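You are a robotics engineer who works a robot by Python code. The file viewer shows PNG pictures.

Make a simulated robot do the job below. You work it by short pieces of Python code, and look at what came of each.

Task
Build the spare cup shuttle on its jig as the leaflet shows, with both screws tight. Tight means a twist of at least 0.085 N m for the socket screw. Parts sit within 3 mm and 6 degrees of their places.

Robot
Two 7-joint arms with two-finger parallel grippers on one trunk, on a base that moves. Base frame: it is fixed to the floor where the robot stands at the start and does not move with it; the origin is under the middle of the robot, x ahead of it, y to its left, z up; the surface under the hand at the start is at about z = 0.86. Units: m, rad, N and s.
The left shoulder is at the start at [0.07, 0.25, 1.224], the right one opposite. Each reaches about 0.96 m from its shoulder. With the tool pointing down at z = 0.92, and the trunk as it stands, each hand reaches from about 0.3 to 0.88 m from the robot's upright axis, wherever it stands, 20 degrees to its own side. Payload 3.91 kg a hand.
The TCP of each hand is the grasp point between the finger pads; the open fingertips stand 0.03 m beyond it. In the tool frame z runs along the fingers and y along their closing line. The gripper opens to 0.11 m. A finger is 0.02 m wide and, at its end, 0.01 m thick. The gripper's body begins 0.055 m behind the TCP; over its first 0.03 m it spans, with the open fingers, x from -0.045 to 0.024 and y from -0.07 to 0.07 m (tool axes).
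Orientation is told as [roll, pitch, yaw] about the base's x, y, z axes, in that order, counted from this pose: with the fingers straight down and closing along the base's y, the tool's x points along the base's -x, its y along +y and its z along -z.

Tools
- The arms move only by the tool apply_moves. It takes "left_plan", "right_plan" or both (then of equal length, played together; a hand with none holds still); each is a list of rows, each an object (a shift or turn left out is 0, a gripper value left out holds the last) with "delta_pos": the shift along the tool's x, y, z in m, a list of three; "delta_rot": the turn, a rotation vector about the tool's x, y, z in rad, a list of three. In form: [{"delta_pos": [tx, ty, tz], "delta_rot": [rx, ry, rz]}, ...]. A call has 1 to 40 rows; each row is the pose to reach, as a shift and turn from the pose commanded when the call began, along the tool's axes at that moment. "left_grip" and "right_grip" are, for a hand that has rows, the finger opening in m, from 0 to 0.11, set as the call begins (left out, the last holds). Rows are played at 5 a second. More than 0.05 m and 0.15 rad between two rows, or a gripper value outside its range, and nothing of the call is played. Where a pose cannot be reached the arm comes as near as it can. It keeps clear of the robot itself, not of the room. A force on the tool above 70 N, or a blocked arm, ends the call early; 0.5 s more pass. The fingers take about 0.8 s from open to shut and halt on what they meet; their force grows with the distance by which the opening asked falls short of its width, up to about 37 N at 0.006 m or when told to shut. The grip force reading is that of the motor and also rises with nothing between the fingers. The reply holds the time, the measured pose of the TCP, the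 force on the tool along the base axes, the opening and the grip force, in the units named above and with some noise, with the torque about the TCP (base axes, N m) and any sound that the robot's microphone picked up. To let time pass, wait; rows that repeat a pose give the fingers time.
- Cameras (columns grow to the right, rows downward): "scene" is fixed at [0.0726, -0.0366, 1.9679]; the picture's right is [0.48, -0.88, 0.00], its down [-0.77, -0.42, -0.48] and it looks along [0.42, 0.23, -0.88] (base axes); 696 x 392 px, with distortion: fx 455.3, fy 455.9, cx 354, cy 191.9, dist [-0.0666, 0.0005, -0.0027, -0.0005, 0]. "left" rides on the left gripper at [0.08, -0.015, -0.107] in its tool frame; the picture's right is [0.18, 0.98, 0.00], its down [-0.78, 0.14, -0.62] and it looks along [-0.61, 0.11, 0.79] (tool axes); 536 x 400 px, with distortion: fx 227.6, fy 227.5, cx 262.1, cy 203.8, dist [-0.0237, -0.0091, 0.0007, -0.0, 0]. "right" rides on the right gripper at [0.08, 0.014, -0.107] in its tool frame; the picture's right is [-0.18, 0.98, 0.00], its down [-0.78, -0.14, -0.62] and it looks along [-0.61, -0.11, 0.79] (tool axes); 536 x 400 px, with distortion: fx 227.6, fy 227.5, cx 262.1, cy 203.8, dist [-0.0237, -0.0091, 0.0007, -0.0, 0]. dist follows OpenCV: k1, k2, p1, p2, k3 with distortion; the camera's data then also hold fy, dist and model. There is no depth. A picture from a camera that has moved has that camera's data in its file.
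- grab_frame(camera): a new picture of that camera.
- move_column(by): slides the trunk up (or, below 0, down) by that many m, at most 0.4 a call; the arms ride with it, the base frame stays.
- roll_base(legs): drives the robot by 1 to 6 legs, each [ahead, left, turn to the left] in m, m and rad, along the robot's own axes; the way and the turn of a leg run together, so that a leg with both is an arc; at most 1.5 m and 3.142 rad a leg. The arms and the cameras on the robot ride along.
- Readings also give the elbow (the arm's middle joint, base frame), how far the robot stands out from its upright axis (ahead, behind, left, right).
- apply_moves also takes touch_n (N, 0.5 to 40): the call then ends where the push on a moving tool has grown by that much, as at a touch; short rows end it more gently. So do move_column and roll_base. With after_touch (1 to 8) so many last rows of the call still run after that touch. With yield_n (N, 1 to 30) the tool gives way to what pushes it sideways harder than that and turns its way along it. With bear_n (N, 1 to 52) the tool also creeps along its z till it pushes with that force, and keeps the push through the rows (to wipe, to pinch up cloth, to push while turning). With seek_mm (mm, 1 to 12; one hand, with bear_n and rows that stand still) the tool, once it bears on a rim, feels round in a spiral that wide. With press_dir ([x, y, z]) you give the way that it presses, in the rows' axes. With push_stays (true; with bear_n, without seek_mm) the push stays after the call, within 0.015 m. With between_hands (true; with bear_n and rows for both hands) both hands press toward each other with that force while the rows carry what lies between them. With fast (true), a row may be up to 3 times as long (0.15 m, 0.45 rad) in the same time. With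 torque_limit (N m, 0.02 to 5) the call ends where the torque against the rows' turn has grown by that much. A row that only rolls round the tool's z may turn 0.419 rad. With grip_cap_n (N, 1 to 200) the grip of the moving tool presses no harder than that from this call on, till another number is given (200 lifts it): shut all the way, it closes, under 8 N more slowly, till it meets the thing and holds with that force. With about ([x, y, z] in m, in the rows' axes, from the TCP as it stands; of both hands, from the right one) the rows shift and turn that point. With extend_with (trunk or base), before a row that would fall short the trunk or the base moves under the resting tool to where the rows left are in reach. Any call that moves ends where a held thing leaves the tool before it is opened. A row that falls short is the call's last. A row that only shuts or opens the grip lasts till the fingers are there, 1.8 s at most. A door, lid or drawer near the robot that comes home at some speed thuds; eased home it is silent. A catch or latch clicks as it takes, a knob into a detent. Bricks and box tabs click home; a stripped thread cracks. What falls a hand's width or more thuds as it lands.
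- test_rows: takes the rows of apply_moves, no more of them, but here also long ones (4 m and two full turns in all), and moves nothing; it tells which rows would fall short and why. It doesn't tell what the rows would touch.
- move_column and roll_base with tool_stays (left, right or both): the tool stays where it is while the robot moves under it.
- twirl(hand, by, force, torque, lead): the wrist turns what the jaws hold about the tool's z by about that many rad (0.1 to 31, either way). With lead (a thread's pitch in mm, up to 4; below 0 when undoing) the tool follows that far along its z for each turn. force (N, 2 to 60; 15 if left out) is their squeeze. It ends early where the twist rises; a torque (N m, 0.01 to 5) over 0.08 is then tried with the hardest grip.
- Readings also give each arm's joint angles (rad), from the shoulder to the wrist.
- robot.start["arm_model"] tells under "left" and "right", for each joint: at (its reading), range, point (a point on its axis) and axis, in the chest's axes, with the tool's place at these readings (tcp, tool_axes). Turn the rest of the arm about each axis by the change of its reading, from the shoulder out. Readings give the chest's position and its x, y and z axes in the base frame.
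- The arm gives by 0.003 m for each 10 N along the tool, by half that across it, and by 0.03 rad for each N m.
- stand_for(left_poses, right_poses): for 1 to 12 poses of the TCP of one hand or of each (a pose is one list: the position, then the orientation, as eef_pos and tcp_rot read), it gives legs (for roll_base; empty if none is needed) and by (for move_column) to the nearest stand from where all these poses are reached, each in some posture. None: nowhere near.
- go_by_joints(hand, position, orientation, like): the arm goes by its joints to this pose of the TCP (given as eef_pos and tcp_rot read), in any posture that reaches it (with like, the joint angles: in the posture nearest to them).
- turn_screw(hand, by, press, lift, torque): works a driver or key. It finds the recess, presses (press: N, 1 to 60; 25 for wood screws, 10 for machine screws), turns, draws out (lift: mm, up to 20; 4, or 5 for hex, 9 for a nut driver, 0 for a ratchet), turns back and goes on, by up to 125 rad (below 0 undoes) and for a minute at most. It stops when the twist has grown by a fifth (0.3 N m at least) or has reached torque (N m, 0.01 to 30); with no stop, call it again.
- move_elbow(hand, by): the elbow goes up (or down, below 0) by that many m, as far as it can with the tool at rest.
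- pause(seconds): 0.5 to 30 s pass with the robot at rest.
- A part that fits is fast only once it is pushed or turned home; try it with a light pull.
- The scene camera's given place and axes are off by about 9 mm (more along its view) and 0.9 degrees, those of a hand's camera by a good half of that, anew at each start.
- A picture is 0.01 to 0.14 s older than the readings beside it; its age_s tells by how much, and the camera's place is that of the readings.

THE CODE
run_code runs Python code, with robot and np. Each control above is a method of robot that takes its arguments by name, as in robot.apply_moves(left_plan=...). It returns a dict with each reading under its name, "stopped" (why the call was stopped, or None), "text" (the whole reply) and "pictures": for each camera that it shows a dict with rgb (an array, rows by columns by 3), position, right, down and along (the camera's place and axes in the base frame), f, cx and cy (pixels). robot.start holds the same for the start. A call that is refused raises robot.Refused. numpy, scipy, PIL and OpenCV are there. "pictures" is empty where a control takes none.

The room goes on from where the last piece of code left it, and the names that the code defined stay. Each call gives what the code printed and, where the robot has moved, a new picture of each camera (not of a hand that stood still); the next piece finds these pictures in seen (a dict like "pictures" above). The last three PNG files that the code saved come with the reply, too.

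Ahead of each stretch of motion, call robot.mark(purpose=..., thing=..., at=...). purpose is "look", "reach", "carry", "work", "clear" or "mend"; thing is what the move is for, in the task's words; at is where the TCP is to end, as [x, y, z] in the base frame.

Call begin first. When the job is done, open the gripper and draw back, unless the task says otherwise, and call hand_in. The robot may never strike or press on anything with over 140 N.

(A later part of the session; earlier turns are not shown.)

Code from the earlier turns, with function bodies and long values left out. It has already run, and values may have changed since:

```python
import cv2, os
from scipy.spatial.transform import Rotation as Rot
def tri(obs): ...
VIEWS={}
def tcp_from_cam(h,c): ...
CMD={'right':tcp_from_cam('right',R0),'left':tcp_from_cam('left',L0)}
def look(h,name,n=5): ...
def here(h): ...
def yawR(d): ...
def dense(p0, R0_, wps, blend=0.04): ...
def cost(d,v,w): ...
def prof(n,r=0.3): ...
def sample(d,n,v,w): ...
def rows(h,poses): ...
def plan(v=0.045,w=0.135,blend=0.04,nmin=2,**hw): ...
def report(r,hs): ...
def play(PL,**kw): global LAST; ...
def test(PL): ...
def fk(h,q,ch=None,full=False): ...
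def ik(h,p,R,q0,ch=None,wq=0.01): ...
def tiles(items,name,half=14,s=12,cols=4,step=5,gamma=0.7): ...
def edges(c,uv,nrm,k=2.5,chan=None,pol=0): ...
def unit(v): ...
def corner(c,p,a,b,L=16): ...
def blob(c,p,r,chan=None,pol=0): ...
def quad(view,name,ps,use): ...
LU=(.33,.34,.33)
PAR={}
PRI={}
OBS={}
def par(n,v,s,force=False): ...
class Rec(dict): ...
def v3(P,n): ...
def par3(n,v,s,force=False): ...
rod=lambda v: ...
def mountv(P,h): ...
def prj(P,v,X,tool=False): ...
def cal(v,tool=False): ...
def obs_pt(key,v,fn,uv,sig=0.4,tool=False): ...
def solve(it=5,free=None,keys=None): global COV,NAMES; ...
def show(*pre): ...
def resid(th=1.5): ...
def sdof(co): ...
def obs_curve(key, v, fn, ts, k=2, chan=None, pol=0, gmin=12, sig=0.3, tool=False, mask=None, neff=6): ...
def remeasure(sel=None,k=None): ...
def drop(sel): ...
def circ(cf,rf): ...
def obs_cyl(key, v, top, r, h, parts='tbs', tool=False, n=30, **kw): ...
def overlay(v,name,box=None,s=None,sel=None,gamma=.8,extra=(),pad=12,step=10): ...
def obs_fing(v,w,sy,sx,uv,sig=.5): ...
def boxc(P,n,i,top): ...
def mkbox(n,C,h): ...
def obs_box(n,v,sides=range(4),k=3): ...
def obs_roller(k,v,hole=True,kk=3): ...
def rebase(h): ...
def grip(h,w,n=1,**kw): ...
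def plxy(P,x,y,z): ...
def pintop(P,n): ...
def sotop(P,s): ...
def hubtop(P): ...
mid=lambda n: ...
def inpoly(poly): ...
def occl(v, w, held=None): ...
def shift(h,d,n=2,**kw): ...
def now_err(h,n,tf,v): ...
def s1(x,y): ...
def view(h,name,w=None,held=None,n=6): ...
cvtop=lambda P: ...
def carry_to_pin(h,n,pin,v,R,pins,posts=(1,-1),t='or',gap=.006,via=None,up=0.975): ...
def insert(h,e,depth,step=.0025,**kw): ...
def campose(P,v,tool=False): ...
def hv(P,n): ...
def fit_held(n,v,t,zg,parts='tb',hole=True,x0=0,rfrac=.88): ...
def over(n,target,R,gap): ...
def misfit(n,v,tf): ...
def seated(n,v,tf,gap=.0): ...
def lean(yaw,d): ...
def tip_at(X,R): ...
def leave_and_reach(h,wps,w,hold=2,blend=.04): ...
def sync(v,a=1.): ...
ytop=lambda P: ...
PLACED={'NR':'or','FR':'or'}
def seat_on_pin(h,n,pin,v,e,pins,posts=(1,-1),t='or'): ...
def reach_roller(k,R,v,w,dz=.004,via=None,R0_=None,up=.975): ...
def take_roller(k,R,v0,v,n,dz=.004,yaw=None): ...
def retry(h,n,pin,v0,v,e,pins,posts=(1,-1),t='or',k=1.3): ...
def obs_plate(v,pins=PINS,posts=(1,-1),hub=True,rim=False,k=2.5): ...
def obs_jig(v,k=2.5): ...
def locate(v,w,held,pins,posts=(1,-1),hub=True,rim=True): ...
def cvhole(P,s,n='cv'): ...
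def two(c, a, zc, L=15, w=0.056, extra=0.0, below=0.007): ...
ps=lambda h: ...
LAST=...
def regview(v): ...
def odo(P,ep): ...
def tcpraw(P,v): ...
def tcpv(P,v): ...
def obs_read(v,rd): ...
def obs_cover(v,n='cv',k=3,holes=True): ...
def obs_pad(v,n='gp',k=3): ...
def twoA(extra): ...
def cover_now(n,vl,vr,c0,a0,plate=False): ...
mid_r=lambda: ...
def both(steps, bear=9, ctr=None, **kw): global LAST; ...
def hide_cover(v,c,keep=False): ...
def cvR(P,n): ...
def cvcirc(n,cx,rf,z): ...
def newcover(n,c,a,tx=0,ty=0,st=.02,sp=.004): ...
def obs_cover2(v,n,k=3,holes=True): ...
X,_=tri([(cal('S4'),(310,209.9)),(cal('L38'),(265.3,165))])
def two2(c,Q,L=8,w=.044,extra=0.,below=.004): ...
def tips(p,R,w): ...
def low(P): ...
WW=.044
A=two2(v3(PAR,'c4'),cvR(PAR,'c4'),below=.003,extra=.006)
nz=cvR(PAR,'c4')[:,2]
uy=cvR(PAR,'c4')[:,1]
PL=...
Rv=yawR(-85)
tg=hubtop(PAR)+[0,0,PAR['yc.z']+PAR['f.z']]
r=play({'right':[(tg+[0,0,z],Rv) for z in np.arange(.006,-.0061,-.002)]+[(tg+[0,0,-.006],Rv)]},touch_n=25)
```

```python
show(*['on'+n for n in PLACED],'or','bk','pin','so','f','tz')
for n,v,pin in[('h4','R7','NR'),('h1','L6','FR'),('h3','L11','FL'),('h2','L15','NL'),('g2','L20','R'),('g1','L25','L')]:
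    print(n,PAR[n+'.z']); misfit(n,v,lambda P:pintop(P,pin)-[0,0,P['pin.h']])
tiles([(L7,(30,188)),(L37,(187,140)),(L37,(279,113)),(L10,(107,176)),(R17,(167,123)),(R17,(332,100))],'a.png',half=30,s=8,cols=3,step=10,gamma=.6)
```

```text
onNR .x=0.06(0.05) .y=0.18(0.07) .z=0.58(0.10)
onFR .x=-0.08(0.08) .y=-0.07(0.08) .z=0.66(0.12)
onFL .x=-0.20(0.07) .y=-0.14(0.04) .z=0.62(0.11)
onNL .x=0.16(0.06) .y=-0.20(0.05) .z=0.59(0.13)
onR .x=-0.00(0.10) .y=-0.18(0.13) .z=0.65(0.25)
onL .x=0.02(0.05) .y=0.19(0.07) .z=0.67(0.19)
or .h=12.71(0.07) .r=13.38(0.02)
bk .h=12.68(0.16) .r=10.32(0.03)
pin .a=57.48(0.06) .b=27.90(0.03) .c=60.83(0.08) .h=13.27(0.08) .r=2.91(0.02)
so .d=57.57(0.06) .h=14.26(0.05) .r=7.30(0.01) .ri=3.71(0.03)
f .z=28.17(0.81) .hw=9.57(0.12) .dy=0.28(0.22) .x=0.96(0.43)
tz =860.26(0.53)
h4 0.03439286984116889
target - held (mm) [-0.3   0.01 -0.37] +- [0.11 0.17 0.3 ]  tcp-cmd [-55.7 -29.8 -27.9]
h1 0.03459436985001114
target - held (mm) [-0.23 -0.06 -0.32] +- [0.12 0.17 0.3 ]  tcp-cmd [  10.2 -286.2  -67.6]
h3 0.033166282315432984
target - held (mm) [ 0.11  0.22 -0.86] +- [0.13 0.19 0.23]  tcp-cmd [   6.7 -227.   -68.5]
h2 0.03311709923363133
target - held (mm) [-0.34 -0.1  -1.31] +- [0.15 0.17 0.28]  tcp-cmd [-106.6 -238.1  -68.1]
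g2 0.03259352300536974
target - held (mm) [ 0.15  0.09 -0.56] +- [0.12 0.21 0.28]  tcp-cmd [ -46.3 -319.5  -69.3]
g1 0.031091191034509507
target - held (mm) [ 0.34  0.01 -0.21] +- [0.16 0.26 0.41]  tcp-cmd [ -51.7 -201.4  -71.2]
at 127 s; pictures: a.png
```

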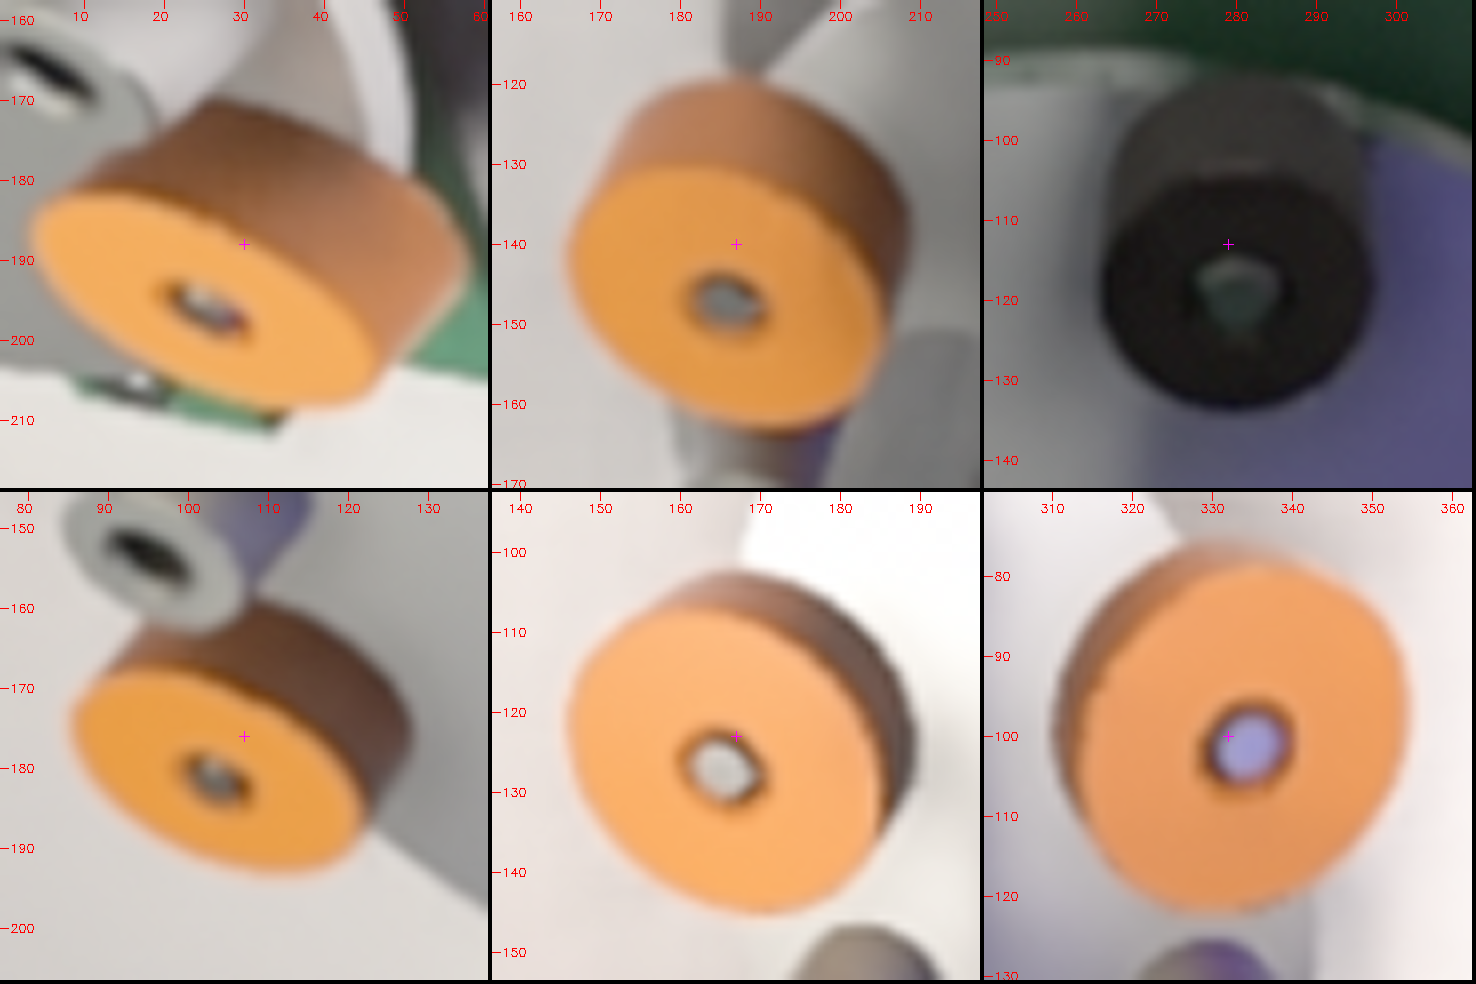

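```python
TIP=.030
def two2(c,Q,L=8,w=.044,extra=0.,below=(.0052,.0042)):
    out={}; d=np.sqrt(PAR['cv.r']**2-(w/2+.0004)**2)+extra
    for h,s,b in(('left',1,below[0]),('right',-1,below[1])):
        R=Q@lean(-90,s*L); X=np.array(c)+Q@[0,s*d,-PAR['cv.th']]
        out[h]=(X-R@[-s*.0098,0,TIP-b],R)
    return out
def tips(p,R,w): return [np.array([p+R@[x,s*(w/2+y),TIP] for x in(-.01,.01) for y in(0,.01)]) for s in(-1,1)]
A=two2(v3(PAR,'c4'),cvR(PAR,'c4'),extra=.006); nz=cvR(PAR,'c4')[:,2]; uy=cvR(PAR,'c4')[:,1]
robot.mark(purpose='mend',thing='blue cover',at=A['right'][0].tolist())
pr=CMD['right'][0]
play({'right':[(pr+[0,0,.006],Rv),(pr+[0,.001,.016],Rv)]})
PL=plan(left=[(A['left'][0]+uy*.012+nz*.07,A['left'][1]),(A['left'][0]+nz*.012,A['left'][1])],right=[(pr+[.008,.03,.04],None),(A['right'][0]-uy*.015+nz*.085,A['right'][1]),(A['right'][0]+nz*.012,A['right'][1])],blend=.05,v=.032)
if 'every row' in test(PL)['text']:
    play(PL,left_grip=WW,right_grip=WW)
    view('left','L39'); view('right','R18')
    for v in['L39','R18']: obs_box('lm',v); obs_jig(v); obs_cover2(v,'c4',4)
    for k in(3,2,1.5): solve(2); remeasure(lambda a:a[0] in('L39','R18'),k=k)
    show('c4')
    for v in['L39','R18']: print(v,(tcpv(PAR,v)[0]-CMD[VIEWS[v]['hand']][0])*1e3)
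    overlay('R18','a.png',(80,0,400,220))
```

```text
right t 128.0 cam-tcp [0.4364 0.1055 0.9643] [ -0.22   0.02 -85.22] | read [0.4354, 0.1035, 0.9658] | -cmd mm [ 0.7  1.3 -1.1] 
   F [0.2, -0.2, 0.3] M [0.03, 0.01, 0.01] w 0.0 gf 28.5 q [1.391, 0.621, -1.569, 2.161, -1.751, 1.567, -0.112]
[10, 10] every row is in reach
left t 131.0 cam-tcp [0.4686 0.4063 0.9108] [ 13.76  -6.88 -77.64] | read [0.4702, 0.4061, 0.9105] | -cmd mm [0.8 0.7 0.1] 
   F [-0.1, -0.2, 0.3] M [0.03, 0.01, 0.0] w 0.044 gf 0.1 q [1.023, 0.942, -1.344, 2.244, 0.951, -1.45, -0.068]
right t 131.0 cam-tcp [0.5103 0.2466 0.9107] [ 13.85   7.94 -74.28] | read [0.5096, 0.2452, 0.9105] | -cmd mm [ 2.9 -1.8  0.7] 
   F [-0.4, -0.1, -0.6] M [0.0, 0.01, -0.02] w 0.0442 gf 0.0 q [1.293, 0.333, -1.609, 1.864, -2.058, 1.325, -0.255]
c4 .x=494.66(0.21) .y=329.09(0.31) .z=880.35(0.53) .a=247.26(1.91) .tx=81.80(4.09) .ty=-241.89(3.32)
L39 [1.1022 1.7304 0.0987]
R18 [ 2.0521 -1.5266  0.1834]
at 131 s; pictures: scene, right, left, a.png
```

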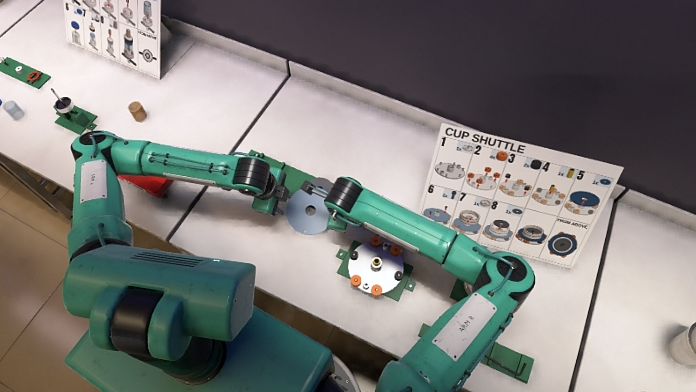

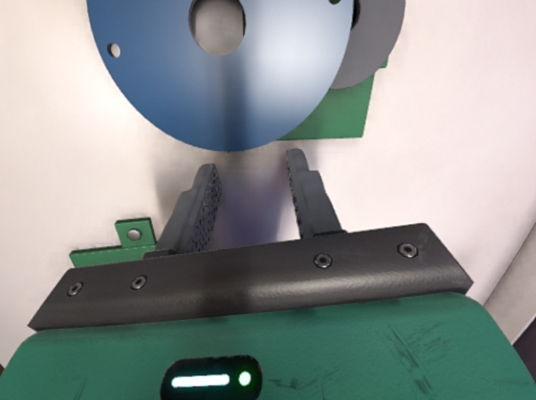

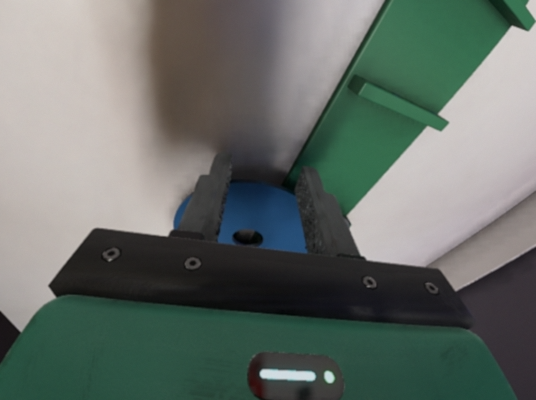

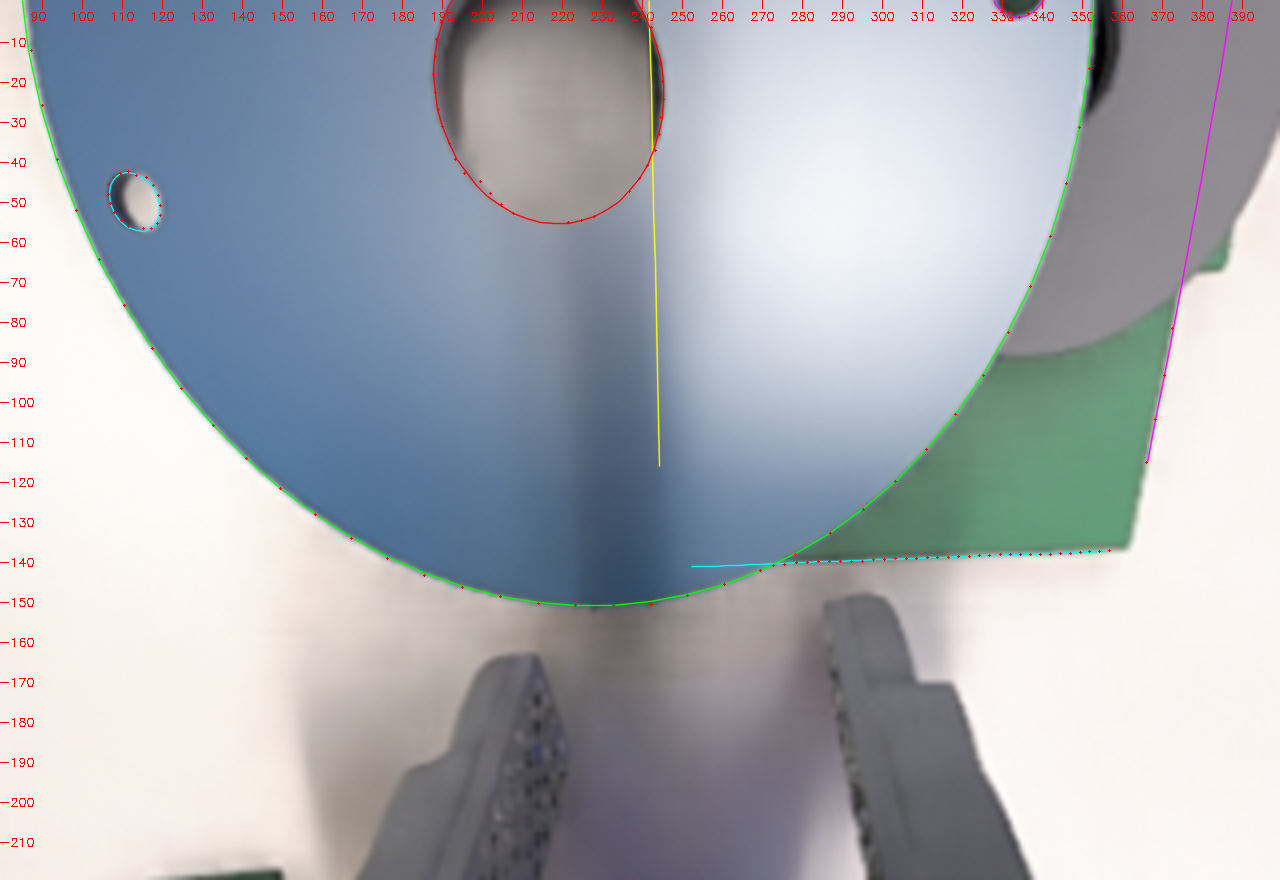

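```python
sync('L39',.8); sync('R18',.8)
Q=cvR(PAR,'c4'); nz=Q[:,2]; c4=v3(PAR,'c4')
bl=(.006,.004)
seq=[two2(c4+nz*z,Q,extra=x,below=bl) for z,x in[(.009,.006),(.005,.0055),(.002,.004),(.0003,.002),(0,.0005),(0,0),(0,0)]]
for h in A: print(h,[t[t[:,2].argmin()]-[0,0,PAR['tz']] for t in tips(*seq[-1][h],WW)])
r=play({h:[s[h] for s in seq] for h in('left','right')})
r=both([([0,0,0],0)]*6,bear=24)
def cover_now(n,vl,vr,c0,a0,tx=0,ty=0,plate=False):
    newcover(n,c0,a0,tx,ty)
    view('left',vl); view('right',vr)
    for v in(vl,vr):
        obs_box('lm',v); obs_jig(v); obs_cover2(v,n,4)
    for k in(3,2,1.5):
        solve(2,keys=lambda k:k[0] in(vl,vr),free=lambda a:a.split('.')[0] in(n,vl,vr)); remeasure(lambda a:a[0] in(vl,vr),k=k)
    solve(1); show(n)
    for v in(vl,vr):
        p,R=tcpv(PAR,v); s=1 if v==vl else -1; Q=cvR(PAR,n)
        print(v,'tcp-cmd',(p-CMD[VIEWS[v]['hand']][0])*1e3,'inner tip corners in cover frame',[((p+R@[-s*.01,y,TIP]-v3(PAR,n))@Q*1e3).round(1) for y in(-WW/2,WW/2)])
    overlay(vr,'a.png',(80,0,400,220))
cover_now('c5','L40','R19',c4,PAR['c4.a'],PAR['c4.tx'],PAR['c4.ty'])
```

```text
left [array([0.4478, 0.4008, 0.0011]), array([0.4985, 0.4134, 0.0146])]
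right [array([ 0.4873,  0.2441, -0.0002]), array([0.538 , 0.2567, 0.0134])]
left t 132.5 cam-tcp [0.4705 0.4019 0.8999] [ 14.68  -6.57 -77.81] | read [0.473, 0.4, 0.8999] | -cmd mm [-1.4  1.7  0.5] 
   F [0.1, 0.0, -0.2] M [0.01, -0.01, 0.0] w 0.044 gf 0.0 q [1.007, 0.922, -1.36, 2.229, 0.908, -1.445, -0.058]
right t 132.5 cam-tcp [0.5084 0.2527 0.8994] [ 14.53   8.52 -73.58] | read [0.5088, 0.251, 0.8989] | -cmd mm [ 0.  -1.9  1.1] 
   F [-0.5, -2.5, 2.6] M [-0.12, 0.08, 0.06] w 0.0443 gf 0.2 q [1.272, 0.321, -1.62, 1.85, -2.089, 1.3, -0.258]
left t 133.9 cam-tcp [0.4715 0.3978 0.8999] [ 14.59  -5.1  -77.2 ] | read [0.4738, 0.3982, 0.8996] | -cmd mm [-0.3 -2.4  0.6] 
   F [-7.0, 23.1, 2.8] M [0.49, 0.15, 0.13] w 0.0438 gf 0.0 q [1.012, 0.901, -1.363, 2.22, 0.906, -1.48, -0.045]
right t 133.9 cam-tcp [0.5085 0.2563 0.8993] [ 14.35   7.34 -74.15] | read [0.5081, 0.2541, 0.8993] | -cmd mm [0.1 1.7 1. ] 
   F [2.6, -23.4, 5.5] M [-0.47, -0.01, -0.05] w 0.0442 gf 0.1 q [1.278, 0.305, -1.623, 1.841, -2.089, 1.321, -0.246]
c5 .x=494.93(0.25) .y=328.57(0.35) .z=879.98(0.54) .a=250.75(2.15) .tx=60.41(5.26) .ty=-249.99(3.41)
L40 tcp-cmd [ 0.3177 -1.9329  0.2974] inner tip corners in cover frame [array([-21.8,  60.5,  -8.4]), array([22.2, 60.3, -8.6])]
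R19 tcp-cmd [-0.2524  0.7532  0.4975] inner tip corners in cover frame [array([-22.5, -60.2,  -8.9]), array([ 21.5, -60.5,  -9.3])]
at 134 s; pictures: scene, right, left, a.png
```

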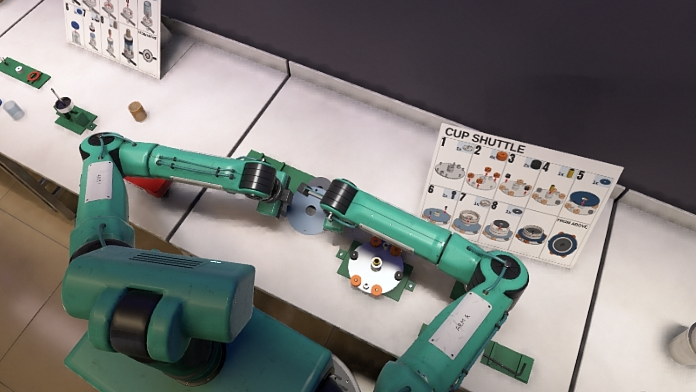

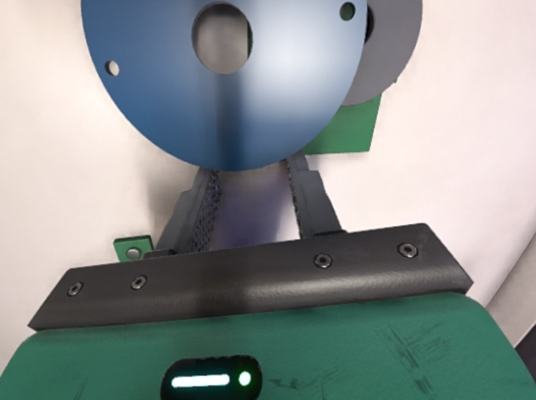

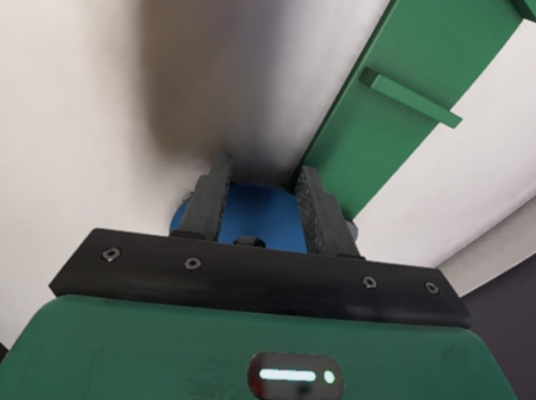

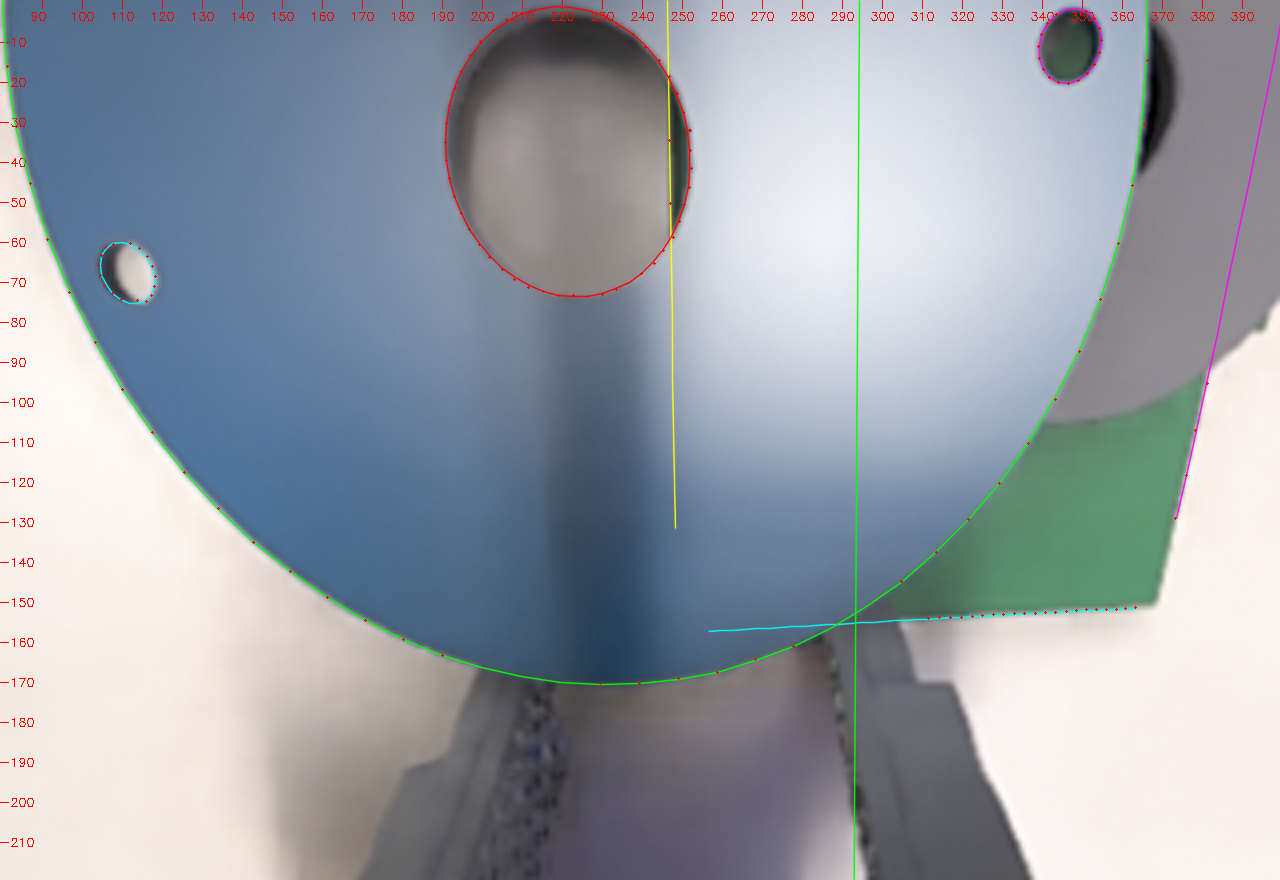

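```python
def both(steps,bear=24,ctr=None,**kw):
    global LAST
    c=(CMD['left'][0]+CMD['right'][0])/2 if ctr is None else np.array(ctr)
    steps=[(np.array(d,float),np.array([0,0,a],float) if np.isscalar(a) else np.array(a,float)) for d,a in steps]
    PL={h:[(c+d+rod(a)@(CMD[h][0]-c),rod(a)@CMD[h][1]) for d,a in steps] for h in('left','right')}
    if bear is None: return play(PL,**kw)
    t=robot.test_rows(**{h+'_plan':rows(h,ps) for h,ps in PL.items()})['text']
    assert 'every row' in t,t
    pl={h+'_plan':[{'delta_pos':[float(x) for x in d@CMD[h][1]],'delta_rot':[float(x) for x in a@CMD[h][1]]} for d,a in steps] for h in('left','right')}
    r=robot.apply_moves(**pl,bear_n=bear,between_hands=True,about=[float(x) for x in (c-CMD['right'][0])@CMD['right'][1]],**kw); LAST=r
    for h in PL: CMD[h]=PL[h][-1]
    report(r,['left','right']); return r
c0=v3(PAR,'c5'); rv=Rot.from_matrix(rod([0,0,PAR['pl.a']])@cvR(PAR,'c5').T).as_rotvec(); print(rv)
robot.mark(purpose='mend',thing='blue cover',at=[.462,.256,.925])
d=np.array([.459,c0[1],.906])-c0
steps=[([d[0]*t**1.6,0,d[2]*(1-(1-t)**1.6)],rv*t**1.4) for t in prof(20)]
r=both(steps,ctr=c0)
cover_now('c6','L41','R20',c0+d,PAR['pl.a'])
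```

```text
[-0.0344  0.2553 -0.2051]
left t 138.4 cam-tcp [0.4555 0.4024 0.926 ] [ -0.3   -4.73 -87.85] | read [0.456, 0.4009, 0.9267] | -cmd mm [-0.7 -1.1 -0.2] 
   F [-0.9, 25.1, -0.1] M [0.61, -0.03, -0.12] w 0.0446 gf 0.6 q [1.082, 0.911, -1.312, 2.164, 1.279, -1.541, -0.326]
right t 138.4 cam-tcp [0.4613 0.2552 0.9234] [ -0.31   7.77 -87.9 ] | read [0.4624, 0.2537, 0.9229] | -cmd mm [-0.6  1.6 -1.4] 
   F [0.3, -24.4, -0.1] M [-0.55, 0.02, 0.16] w 0.0444 gf 1.4 q [1.269, 0.286, -1.543, 1.873, -1.861, 1.466, -0.028]
c6 .x=458.22(0.29) .y=328.91(0.35) .z=905.24(0.54) .a=44.47(1.99) .tx=11.74(4.84) .ty=-11.62(3.40)
L41 tcp-cmd [-0.6594 -1.6786  0.2563] inner tip corners in cover frame [array([-21.8,  60.6,  -8.2]), array([22.2, 60.3, -8.9])]
R20 tcp-cmd [-0.8042  1.1988 -1.6669] inner tip corners in cover frame [array([-22.6, -60.2,  -9.4]), array([ 21.4, -60.5, -10.2])]
at 138 s; pictures: scene, right, left, a.png
```

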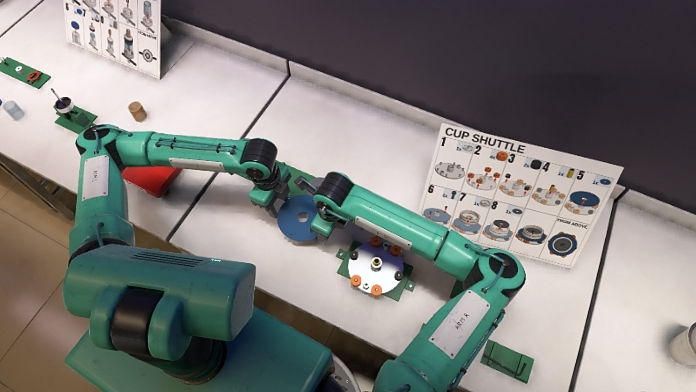

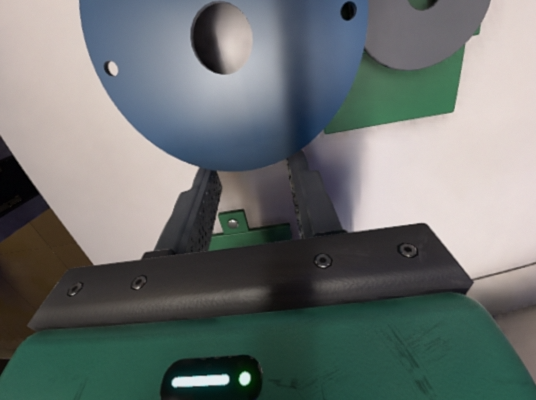

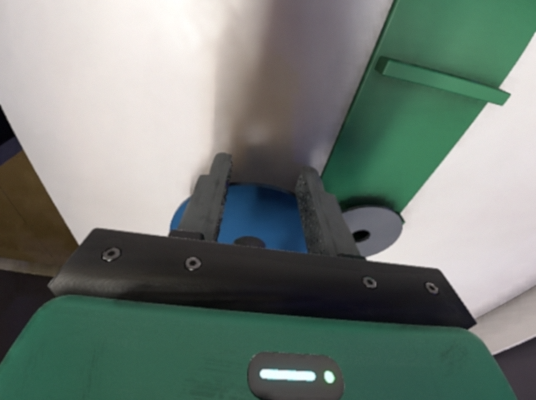

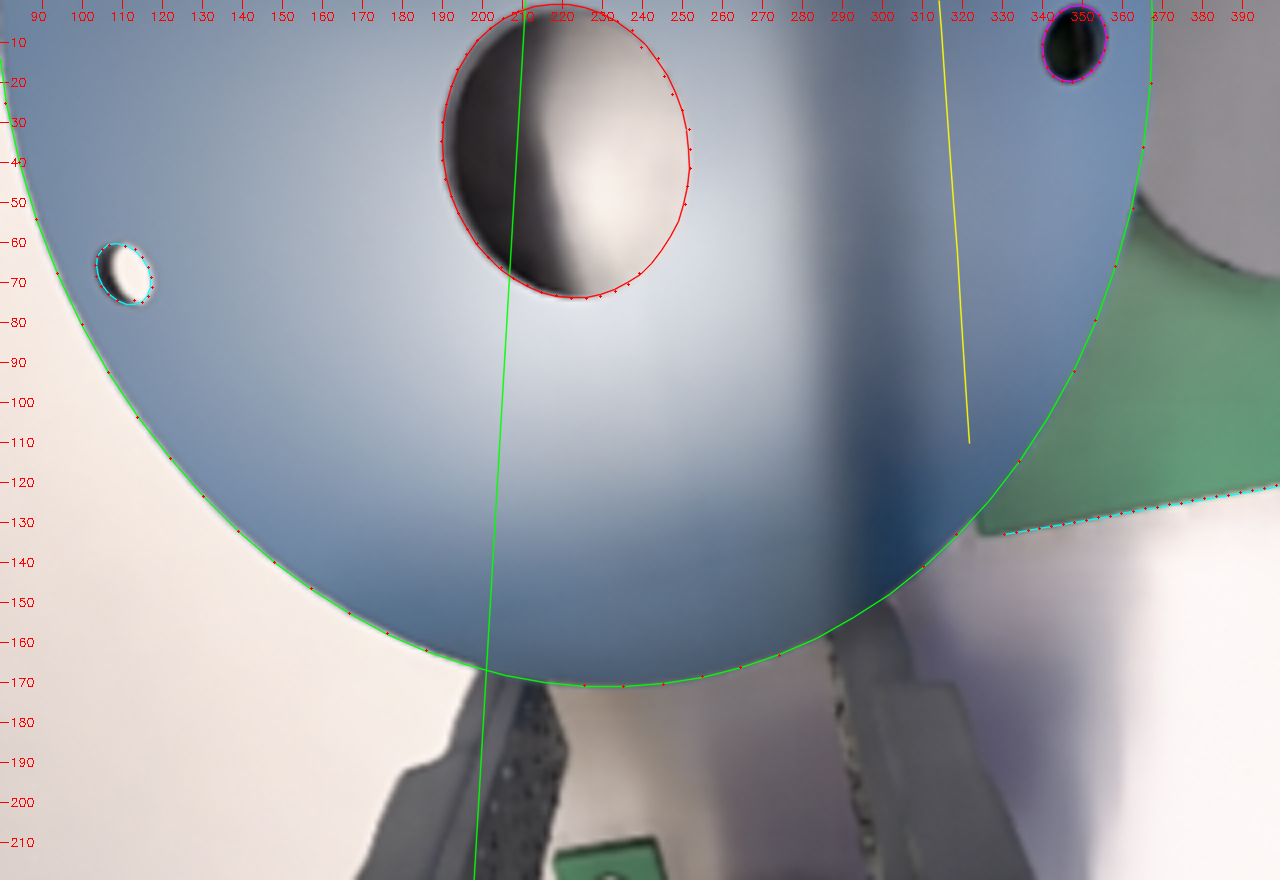

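```python
c0=v3(PAR,'c6'); H=hubtop(PAR)
robot.mark(purpose='carry',thing='blue cover',at=[H[0]+.003,H[1]-.074,.924])
d=np.array([H[0],H[1]+.2,.948])-c0; rv=-np.array([PAR['c6.tx']*.5,PAR['c6.ty'],0])
r=both([(d*t,rv*t) for t in prof(13)],ctr=c0)
cover_now('c7','L42','R21',c0+d,PAR['pl.a'])
p,R=tcpv(PAR,'L42'); dl=((p+R@[-.01,0,TIP]-v3(PAR,'c7'))@cvR(PAR,'c7'))[2]
p,R=tcpv(PAR,'R21'); dr=((p+R@[.01,0,TIP]-v3(PAR,'c7'))@cvR(PAR,'c7'))[2]
if r['left_force'][1]>18 and dl<-.007 and dr<-.007:
    dy=float(H[1]-PAR['c7.y']); b0=np.array(r['robot x, y, heading'])
    r=robot.roll_base(legs=[[0,dy,0]]); LAST=r; db=np.array(r['robot x, y, heading'])-b0; print(dy,db)
    for h in CMD: CMD[h]=(CMD[h][0]+[db[0],db[1],0],CMD[h][1])
    report(r,['left','right'])
    EPOCH=2; par3('odo2',[0,0,0],[.002,.002,.003])
    cover_now('c8','L43','R22',v3(PAR,'c7')+[db[0],db[1],0],PAR['c7.a'])
```

```text
left t 141.5 cam-tcp [0.4327 0.3759 0.9665] [ -1.11  -5.23 -87.66] | read [0.4333, 0.3761, 0.9692] | -cmd mm [-1.3 -2.  -2. ] 
   F [-0.8, 25.5, -0.5] M [0.64, 0.1, -0.15] w 0.0446 gf 0.2 q [1.136, 0.866, -1.274, 2.241, 1.36, -1.62, -0.211]
right t 141.5 cam-tcp [0.4384 0.2281 0.9665] [ -0.93   7.52 -87.96] | read [0.4397, 0.2271, 0.9663] | -cmd mm [-1.3  0.2 -1.5] 
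   F [1.3, -25.4, -0.7] M [-0.57, -0.08, 0.14] w 0.0444 gf 1.4 q [1.316, 0.347, -1.494, 1.997, -1.784, 1.529, 0.024]
c7 .x=435.59(0.27) .y=303.02(0.33) .z=947.71(0.52) .a=45.60(2.11) .tx=1.90(3.90) .ty=-1.07(3.26)
L42 tcp-cmd [-0.7608 -1.4626 -0.2118] inner tip corners in cover frame [array([-21.6,  60.9,  -8. ]), array([22.3, 60.6, -8.9])]
R21 tcp-cmd [-1.0113  1.0095 -1.6569] inner tip corners in cover frame [array([-22.6, -60.2,  -9.4]), array([ 21.4, -60.5, -10.1])]
-0.1998745098204186 [-0.0022 -0.1962 -0.002 ]
left t 143.5 cam-tcp [0.4317 0.1793 0.9682] [ -1.02  -5.3  -87.5 ] | read [0.4332, 0.1784, 0.9682] | -cmd mm [-0.1 -2.5 -0.3] 
   F [0.1, 23.7, 0.5] M [0.62, 0.12, -0.14] w 0.0446 gf 0.4 q [1.136, 0.866, -1.272, 2.241, 1.36, -1.62, -0.211]
right t 143.5 cam-tcp [0.4381 0.0311 0.9668] [ -0.98   7.5  -87.68] | read [0.4388, 0.0303, 0.9674] | -cmd mm [ 0.6 -0.6 -1.1] 
   F [0.2, -24.1, -1.2] M [-0.55, -0.1, 0.14] w 0.0444 gf 1.3 q [1.316, 0.349, -1.494, 1.998, -1.784, 1.527, 0.023]
c8 .x=435.60(0.29) .y=105.70(0.55) .z=948.25(0.58) .a=47.26(2.86) .tx=-7.01(5.37) .ty=-4.49(3.87)
L43 tcp-cmd [ 1.0074 -2.8699 -0.0722] inner tip corners in cover frame [array([-21.9,  60.6,  -7.8]), array([22. , 60.4, -8.8])]
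R22 tcp-cmd [ 1.8282 -0.3026 -0.9929] inner tip corners in cover frame [array([-22.3, -60.4,  -9.7]), array([ 21.7, -60.5, -10.6])]
at 144 s; pictures: scene, right, left, a.png
```

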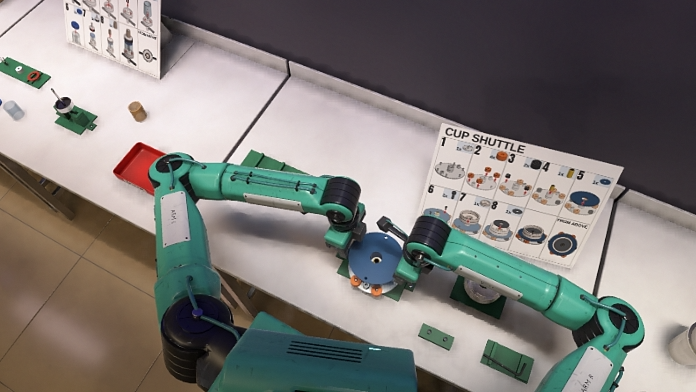

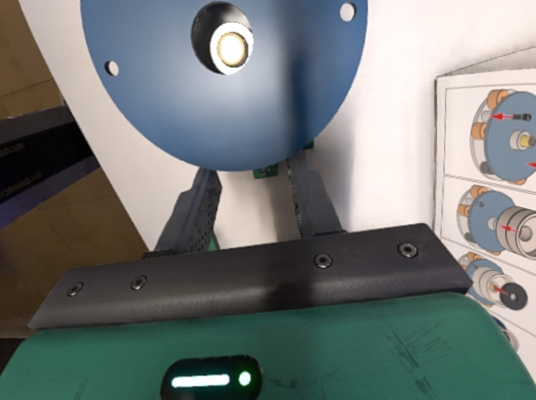

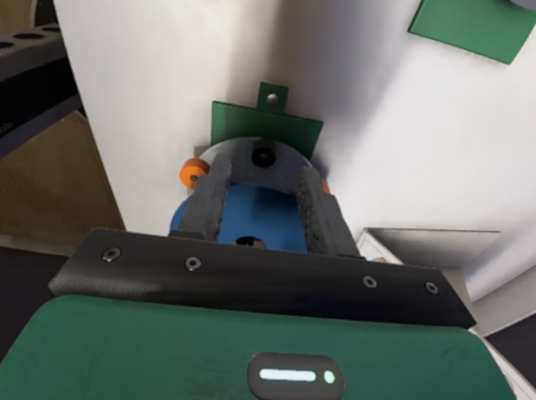

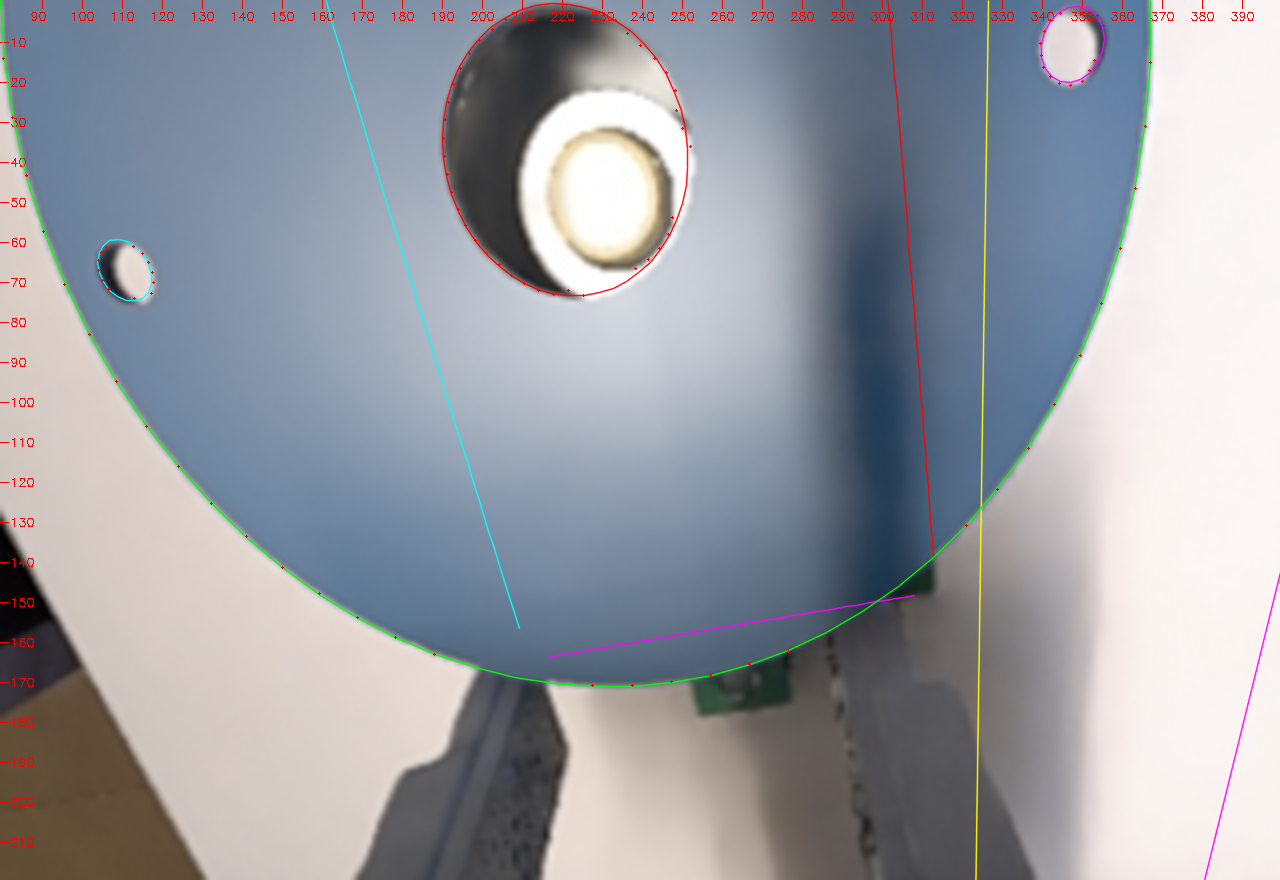

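```python
def poly_mask(v,X):
    m=np.zeros(VIEWS[v]['rgb'].shape[:2],np.uint8); cv2.fillConvexPoly(m,cv2.convexHull(np.clip(prj(PAR,v,X),-2000,2000).round().astype(np.int32)),1); return m
def under_cover(v,n):
    # landmarks of the base plate that the cover leaves in sight
    c=VIEWS[v]; t=np.linspace(0,6.28,90); Z=lambda P:0
    m=poly_mask(v,np.vstack([cvcirc(n,Z,lambda P:P['cv.r']+.0015,lambda P:z)(PAR,t) for z in(0,-.0045)]))>0
    free=lambda q:~m[np.clip(q[:,1].round().astype(int),0,399),np.clip(q[:,0].round().astype(int),0,535)]
    for k,tt in PLACED.items():
        obs_cyl('on'+k,v,lambda P,k=k,tt=tt:pintop(P,k)+v3(P,'on'+k)+[0,0,P[tt+'.h']-P['pin.h']],lambda P,tt=tt:P[tt+'.r'],lambda P,tt=tt:P[tt+'.h'],'tb',k=3,gmin=15,neff=4,mask=free)
    if c['hand']=='right':
        mi=poly_mask(v,cvcirc(n,Z,lambda P:P['cv.ri']-.0008,lambda P:-.0043)(PAR,t))&poly_mask(v,cvcirc(n,Z,lambda P:P['cv.ri']-.0008,Z)(PAR,t))
        above=PAR[n+'.z']>hubtop(PAR)[2]
        ins=(lambda q:mi[np.clip(q[:,1].round().astype(int),0,399),np.clip(q[:,0].round().astype(int),0,535)]>0) if above else None
        par('yc2.z',.010,.001)
        obs_cyl('yc2',v,lambda P:hubtop(P)+[0,0,P['yc2.z']],lambda P:P['ye.r'],lambda P:0,'t',n=20,k=2,chan=LU,mask=ins,neff=2,sig=.5)
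def cover_now(n,vl,vr,c0,a0,tx=0,ty=0):
    newcover(n,c0,a0,tx,ty,.01)
    view('left',vl); view('right',vr)
    for v in(vl,vr): obs_box('lm',v); obs_jig(v); obs_cover2(v,n,4); under_cover(v,n)
    for k in(3,2,1.5):
        solve(2,keys=lambda k:k[0] in(vl,vr),free=lambda a:a.split('.')[0] in(n,vl,vr)); remeasure(lambda a:a[0] in(vl,vr),k=k)
    solve(1); show(n)
    for v in(vl,vr):
        p,R=tcpv(PAR,v); s=1 if v==vl else -1; Q=cvR(PAR,n)
        print(v,'tcp-cmd',(p-CMD[VIEWS[v]['hand']][0])*1e3,'tips',[((p+R@[-s*.01,y,TIP]-v3(PAR,n))@Q*1e3).round(1) for y in(-WW/2,WW/2)])
    e=hubtop(PAR)-(v3(PAR,n)-[0,0,PAR['cv.th']]); print('hub top - cover underside',e*1e3,sdof({n+'.x':1,'pl.x':-1}),sdof({n+'.y':1,'pl.y':-1}),'angle',sdof({n+'.a':1,'pl.a':-1}))
    overlay(vr,'a.png',(70,0,400,200),extra=[prj(PAR,vr,circ(hubtop,lambda P:P['hub.r'])(PAR,np.linspace(0,6.3,40)))]); return e
c0=v3(PAR,'c8'); d=hubtop(PAR)+[0,0,.0028+PAR['cv.th']]-c0
r=both([([d[0]*min(1,2*t),d[1]*min(1,2*t),d[2]*t],[.003*t,.002*t,-.001*t]) for t in prof(7)]+[(d,[.003,.002,-.001])],ctr=c0)
e=cover_now('c9','L44','R23',c0+d,PAR['pl.a'])
```

```text
left t 145.3 cam-tcp [0.4326 0.1775 0.9424] [ -1.05  -5.32 -87.52] | read [0.4327, 0.1765, 0.9433] | -cmd mm [ 0.5 -1.6 -1.3] 
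   F [-1.5, 25.0, -0.9] M [0.62, 0.07, -0.17] w 0.0446 gf 0.8 q [1.094, 0.859, -1.3, 2.224, 1.302, -1.587, -0.223]
right t 145.3 cam-tcp [0.4389 0.0304 0.9417] [ -0.85   7.53 -87.67] | read [0.4385, 0.0293, 0.941] | -cmd mm [ 1.3  1.3 -0.9] 
   F [0.8, -25.4, -0.7] M [-0.52, -0.08, 0.13] w 0.0444 gf 1.1 q [1.281, 0.356, -1.524, 1.988, -1.829, 1.497, 0.01]
c9 .x=435.12(0.17) .y=104.30(0.31) .z=922.65(0.50) .a=46.98(2.12) .tx=1.64(3.36) .ty=-2.81(3.28)
L44 tcp-cmd [ 0.6588 -1.4242 -0.4512] tips [array([-21.5,  60.8,  -8. ]), array([22.4, 60.6, -8.9])]
R23 tcp-cmd [ 0.8663  1.2032 -1.3234] tips [array([-22.5, -60.1,  -9.3]), array([ 21.5, -60.3, -10. ])]
hub top - cover underside [ 0.6813 -1.1501 -2.2149] (np.float64(-0.6813106030290061), np.float64(0.12063159984389135)) (np.float64(1.1501176660241585), np.float64(0.145639556283015)) angle (np.float64(2.2748034079861785), np.float64(2.1093034850574464))
at 145 s; pictures: scene, right, left, a.png
```

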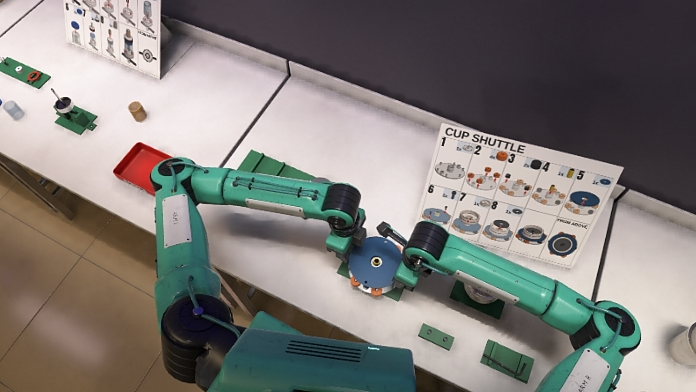

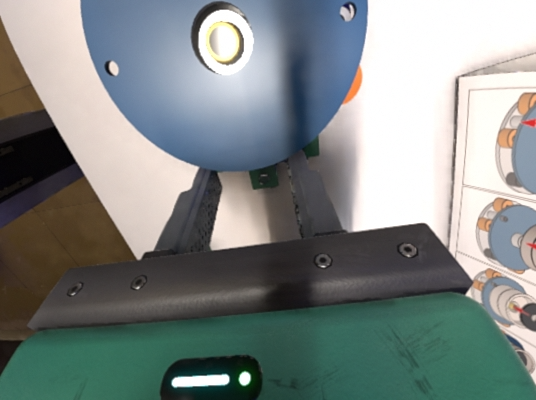

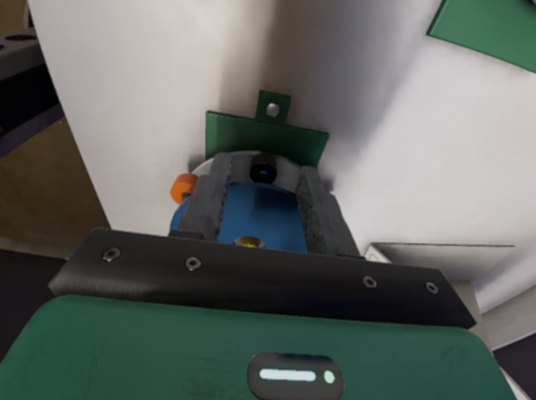

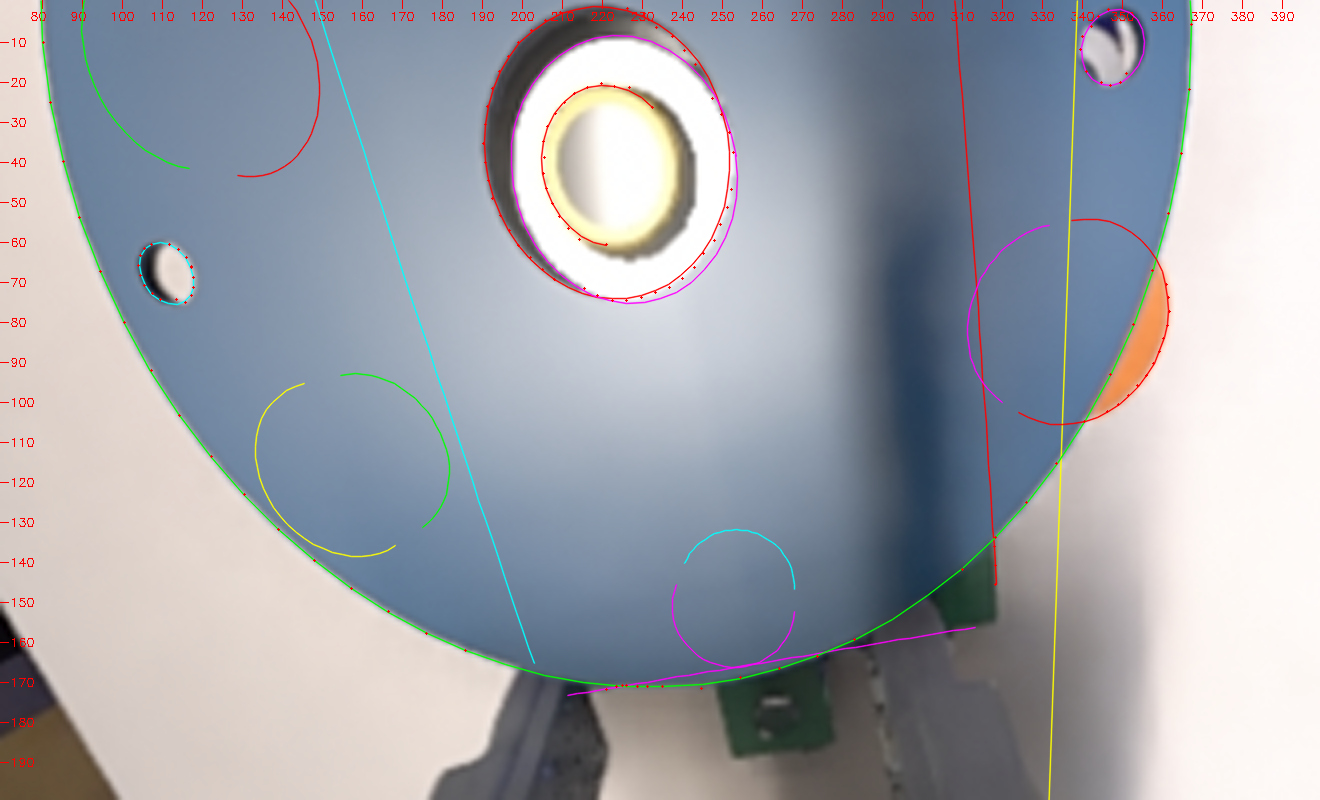

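```python
c0=v3(PAR,'c9'); ex=np.array([e[0]*.85,e[1]*.9,0])
r=both([(ex,-.0015),(ex+[0,0,-.0005],-.0015),(ex+[0,0,-.0015],-.0015),(ex+[0,0,-.003],-.0015),(ex+[0,0,-.0045],-.0015),(ex+[0,0,-.0045],-.0015)],ctr=c0,bear=20)
e=cover_now('c10','L45','R24',c0+ex+[0,0,-.0038],PAR['pl.a'])
```

```text
left t 147.0 cam-tcp [0.4325 0.1764 0.9387] [ -1.14  -5.4  -87.51] | read [0.4354, 0.1749, 0.94] | -cmd mm [-0.3 -1.7 -0.5] 
   F [-0.3, 20.4, 0.0] M [0.51, -0.01, -0.09] w 0.0446 gf 0.3 q [1.087, 0.857, -1.304, 2.218, 1.295, -1.581, -0.225]
right t 147.0 cam-tcp [0.4398 0.0289 0.936 ] [ -1.09   7.72 -87.75] | read [0.4394, 0.0272, 0.9368] | -cmd mm [ 1.7  0.8 -2.2] 
   F [0.4, -19.9, -0.2] M [-0.46, -0.01, 0.16] w 0.0444 gf 1.3 q [1.274, 0.361, -1.529, 1.984, -1.836, 1.489, 0.003]
c10 .x=435.60(0.17) .y=103.15(0.30) .z=918.36(0.50) .a=47.11(2.12) .tx=6.16(3.25) .ty=-4.67(3.11)
L45 tcp-cmd [ 0.4887 -1.4202  0.1639] tips [array([-21.5,  60.9,  -7.7]), array([22.4, 60.6, -8.8])]
R24 tcp-cmd [ 1.1058  0.9029 -1.8109] tips [array([-22.4, -60.2,  -9.5]), array([ 21.6, -60.5, -10.6])]
hub top - cover underside [ 0.215  -0.0214  2.036 ] (np.float64(-0.21500816546027313), np.float64(0.11735500620801731)) (np.float64(0.021436222087056755), np.float64(0.13819597401097394)) angle (np.float64(2.3964056288730413), np.float64(2.107516606095319))
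at 147 s; pictures: scene, right, left, a.png
```

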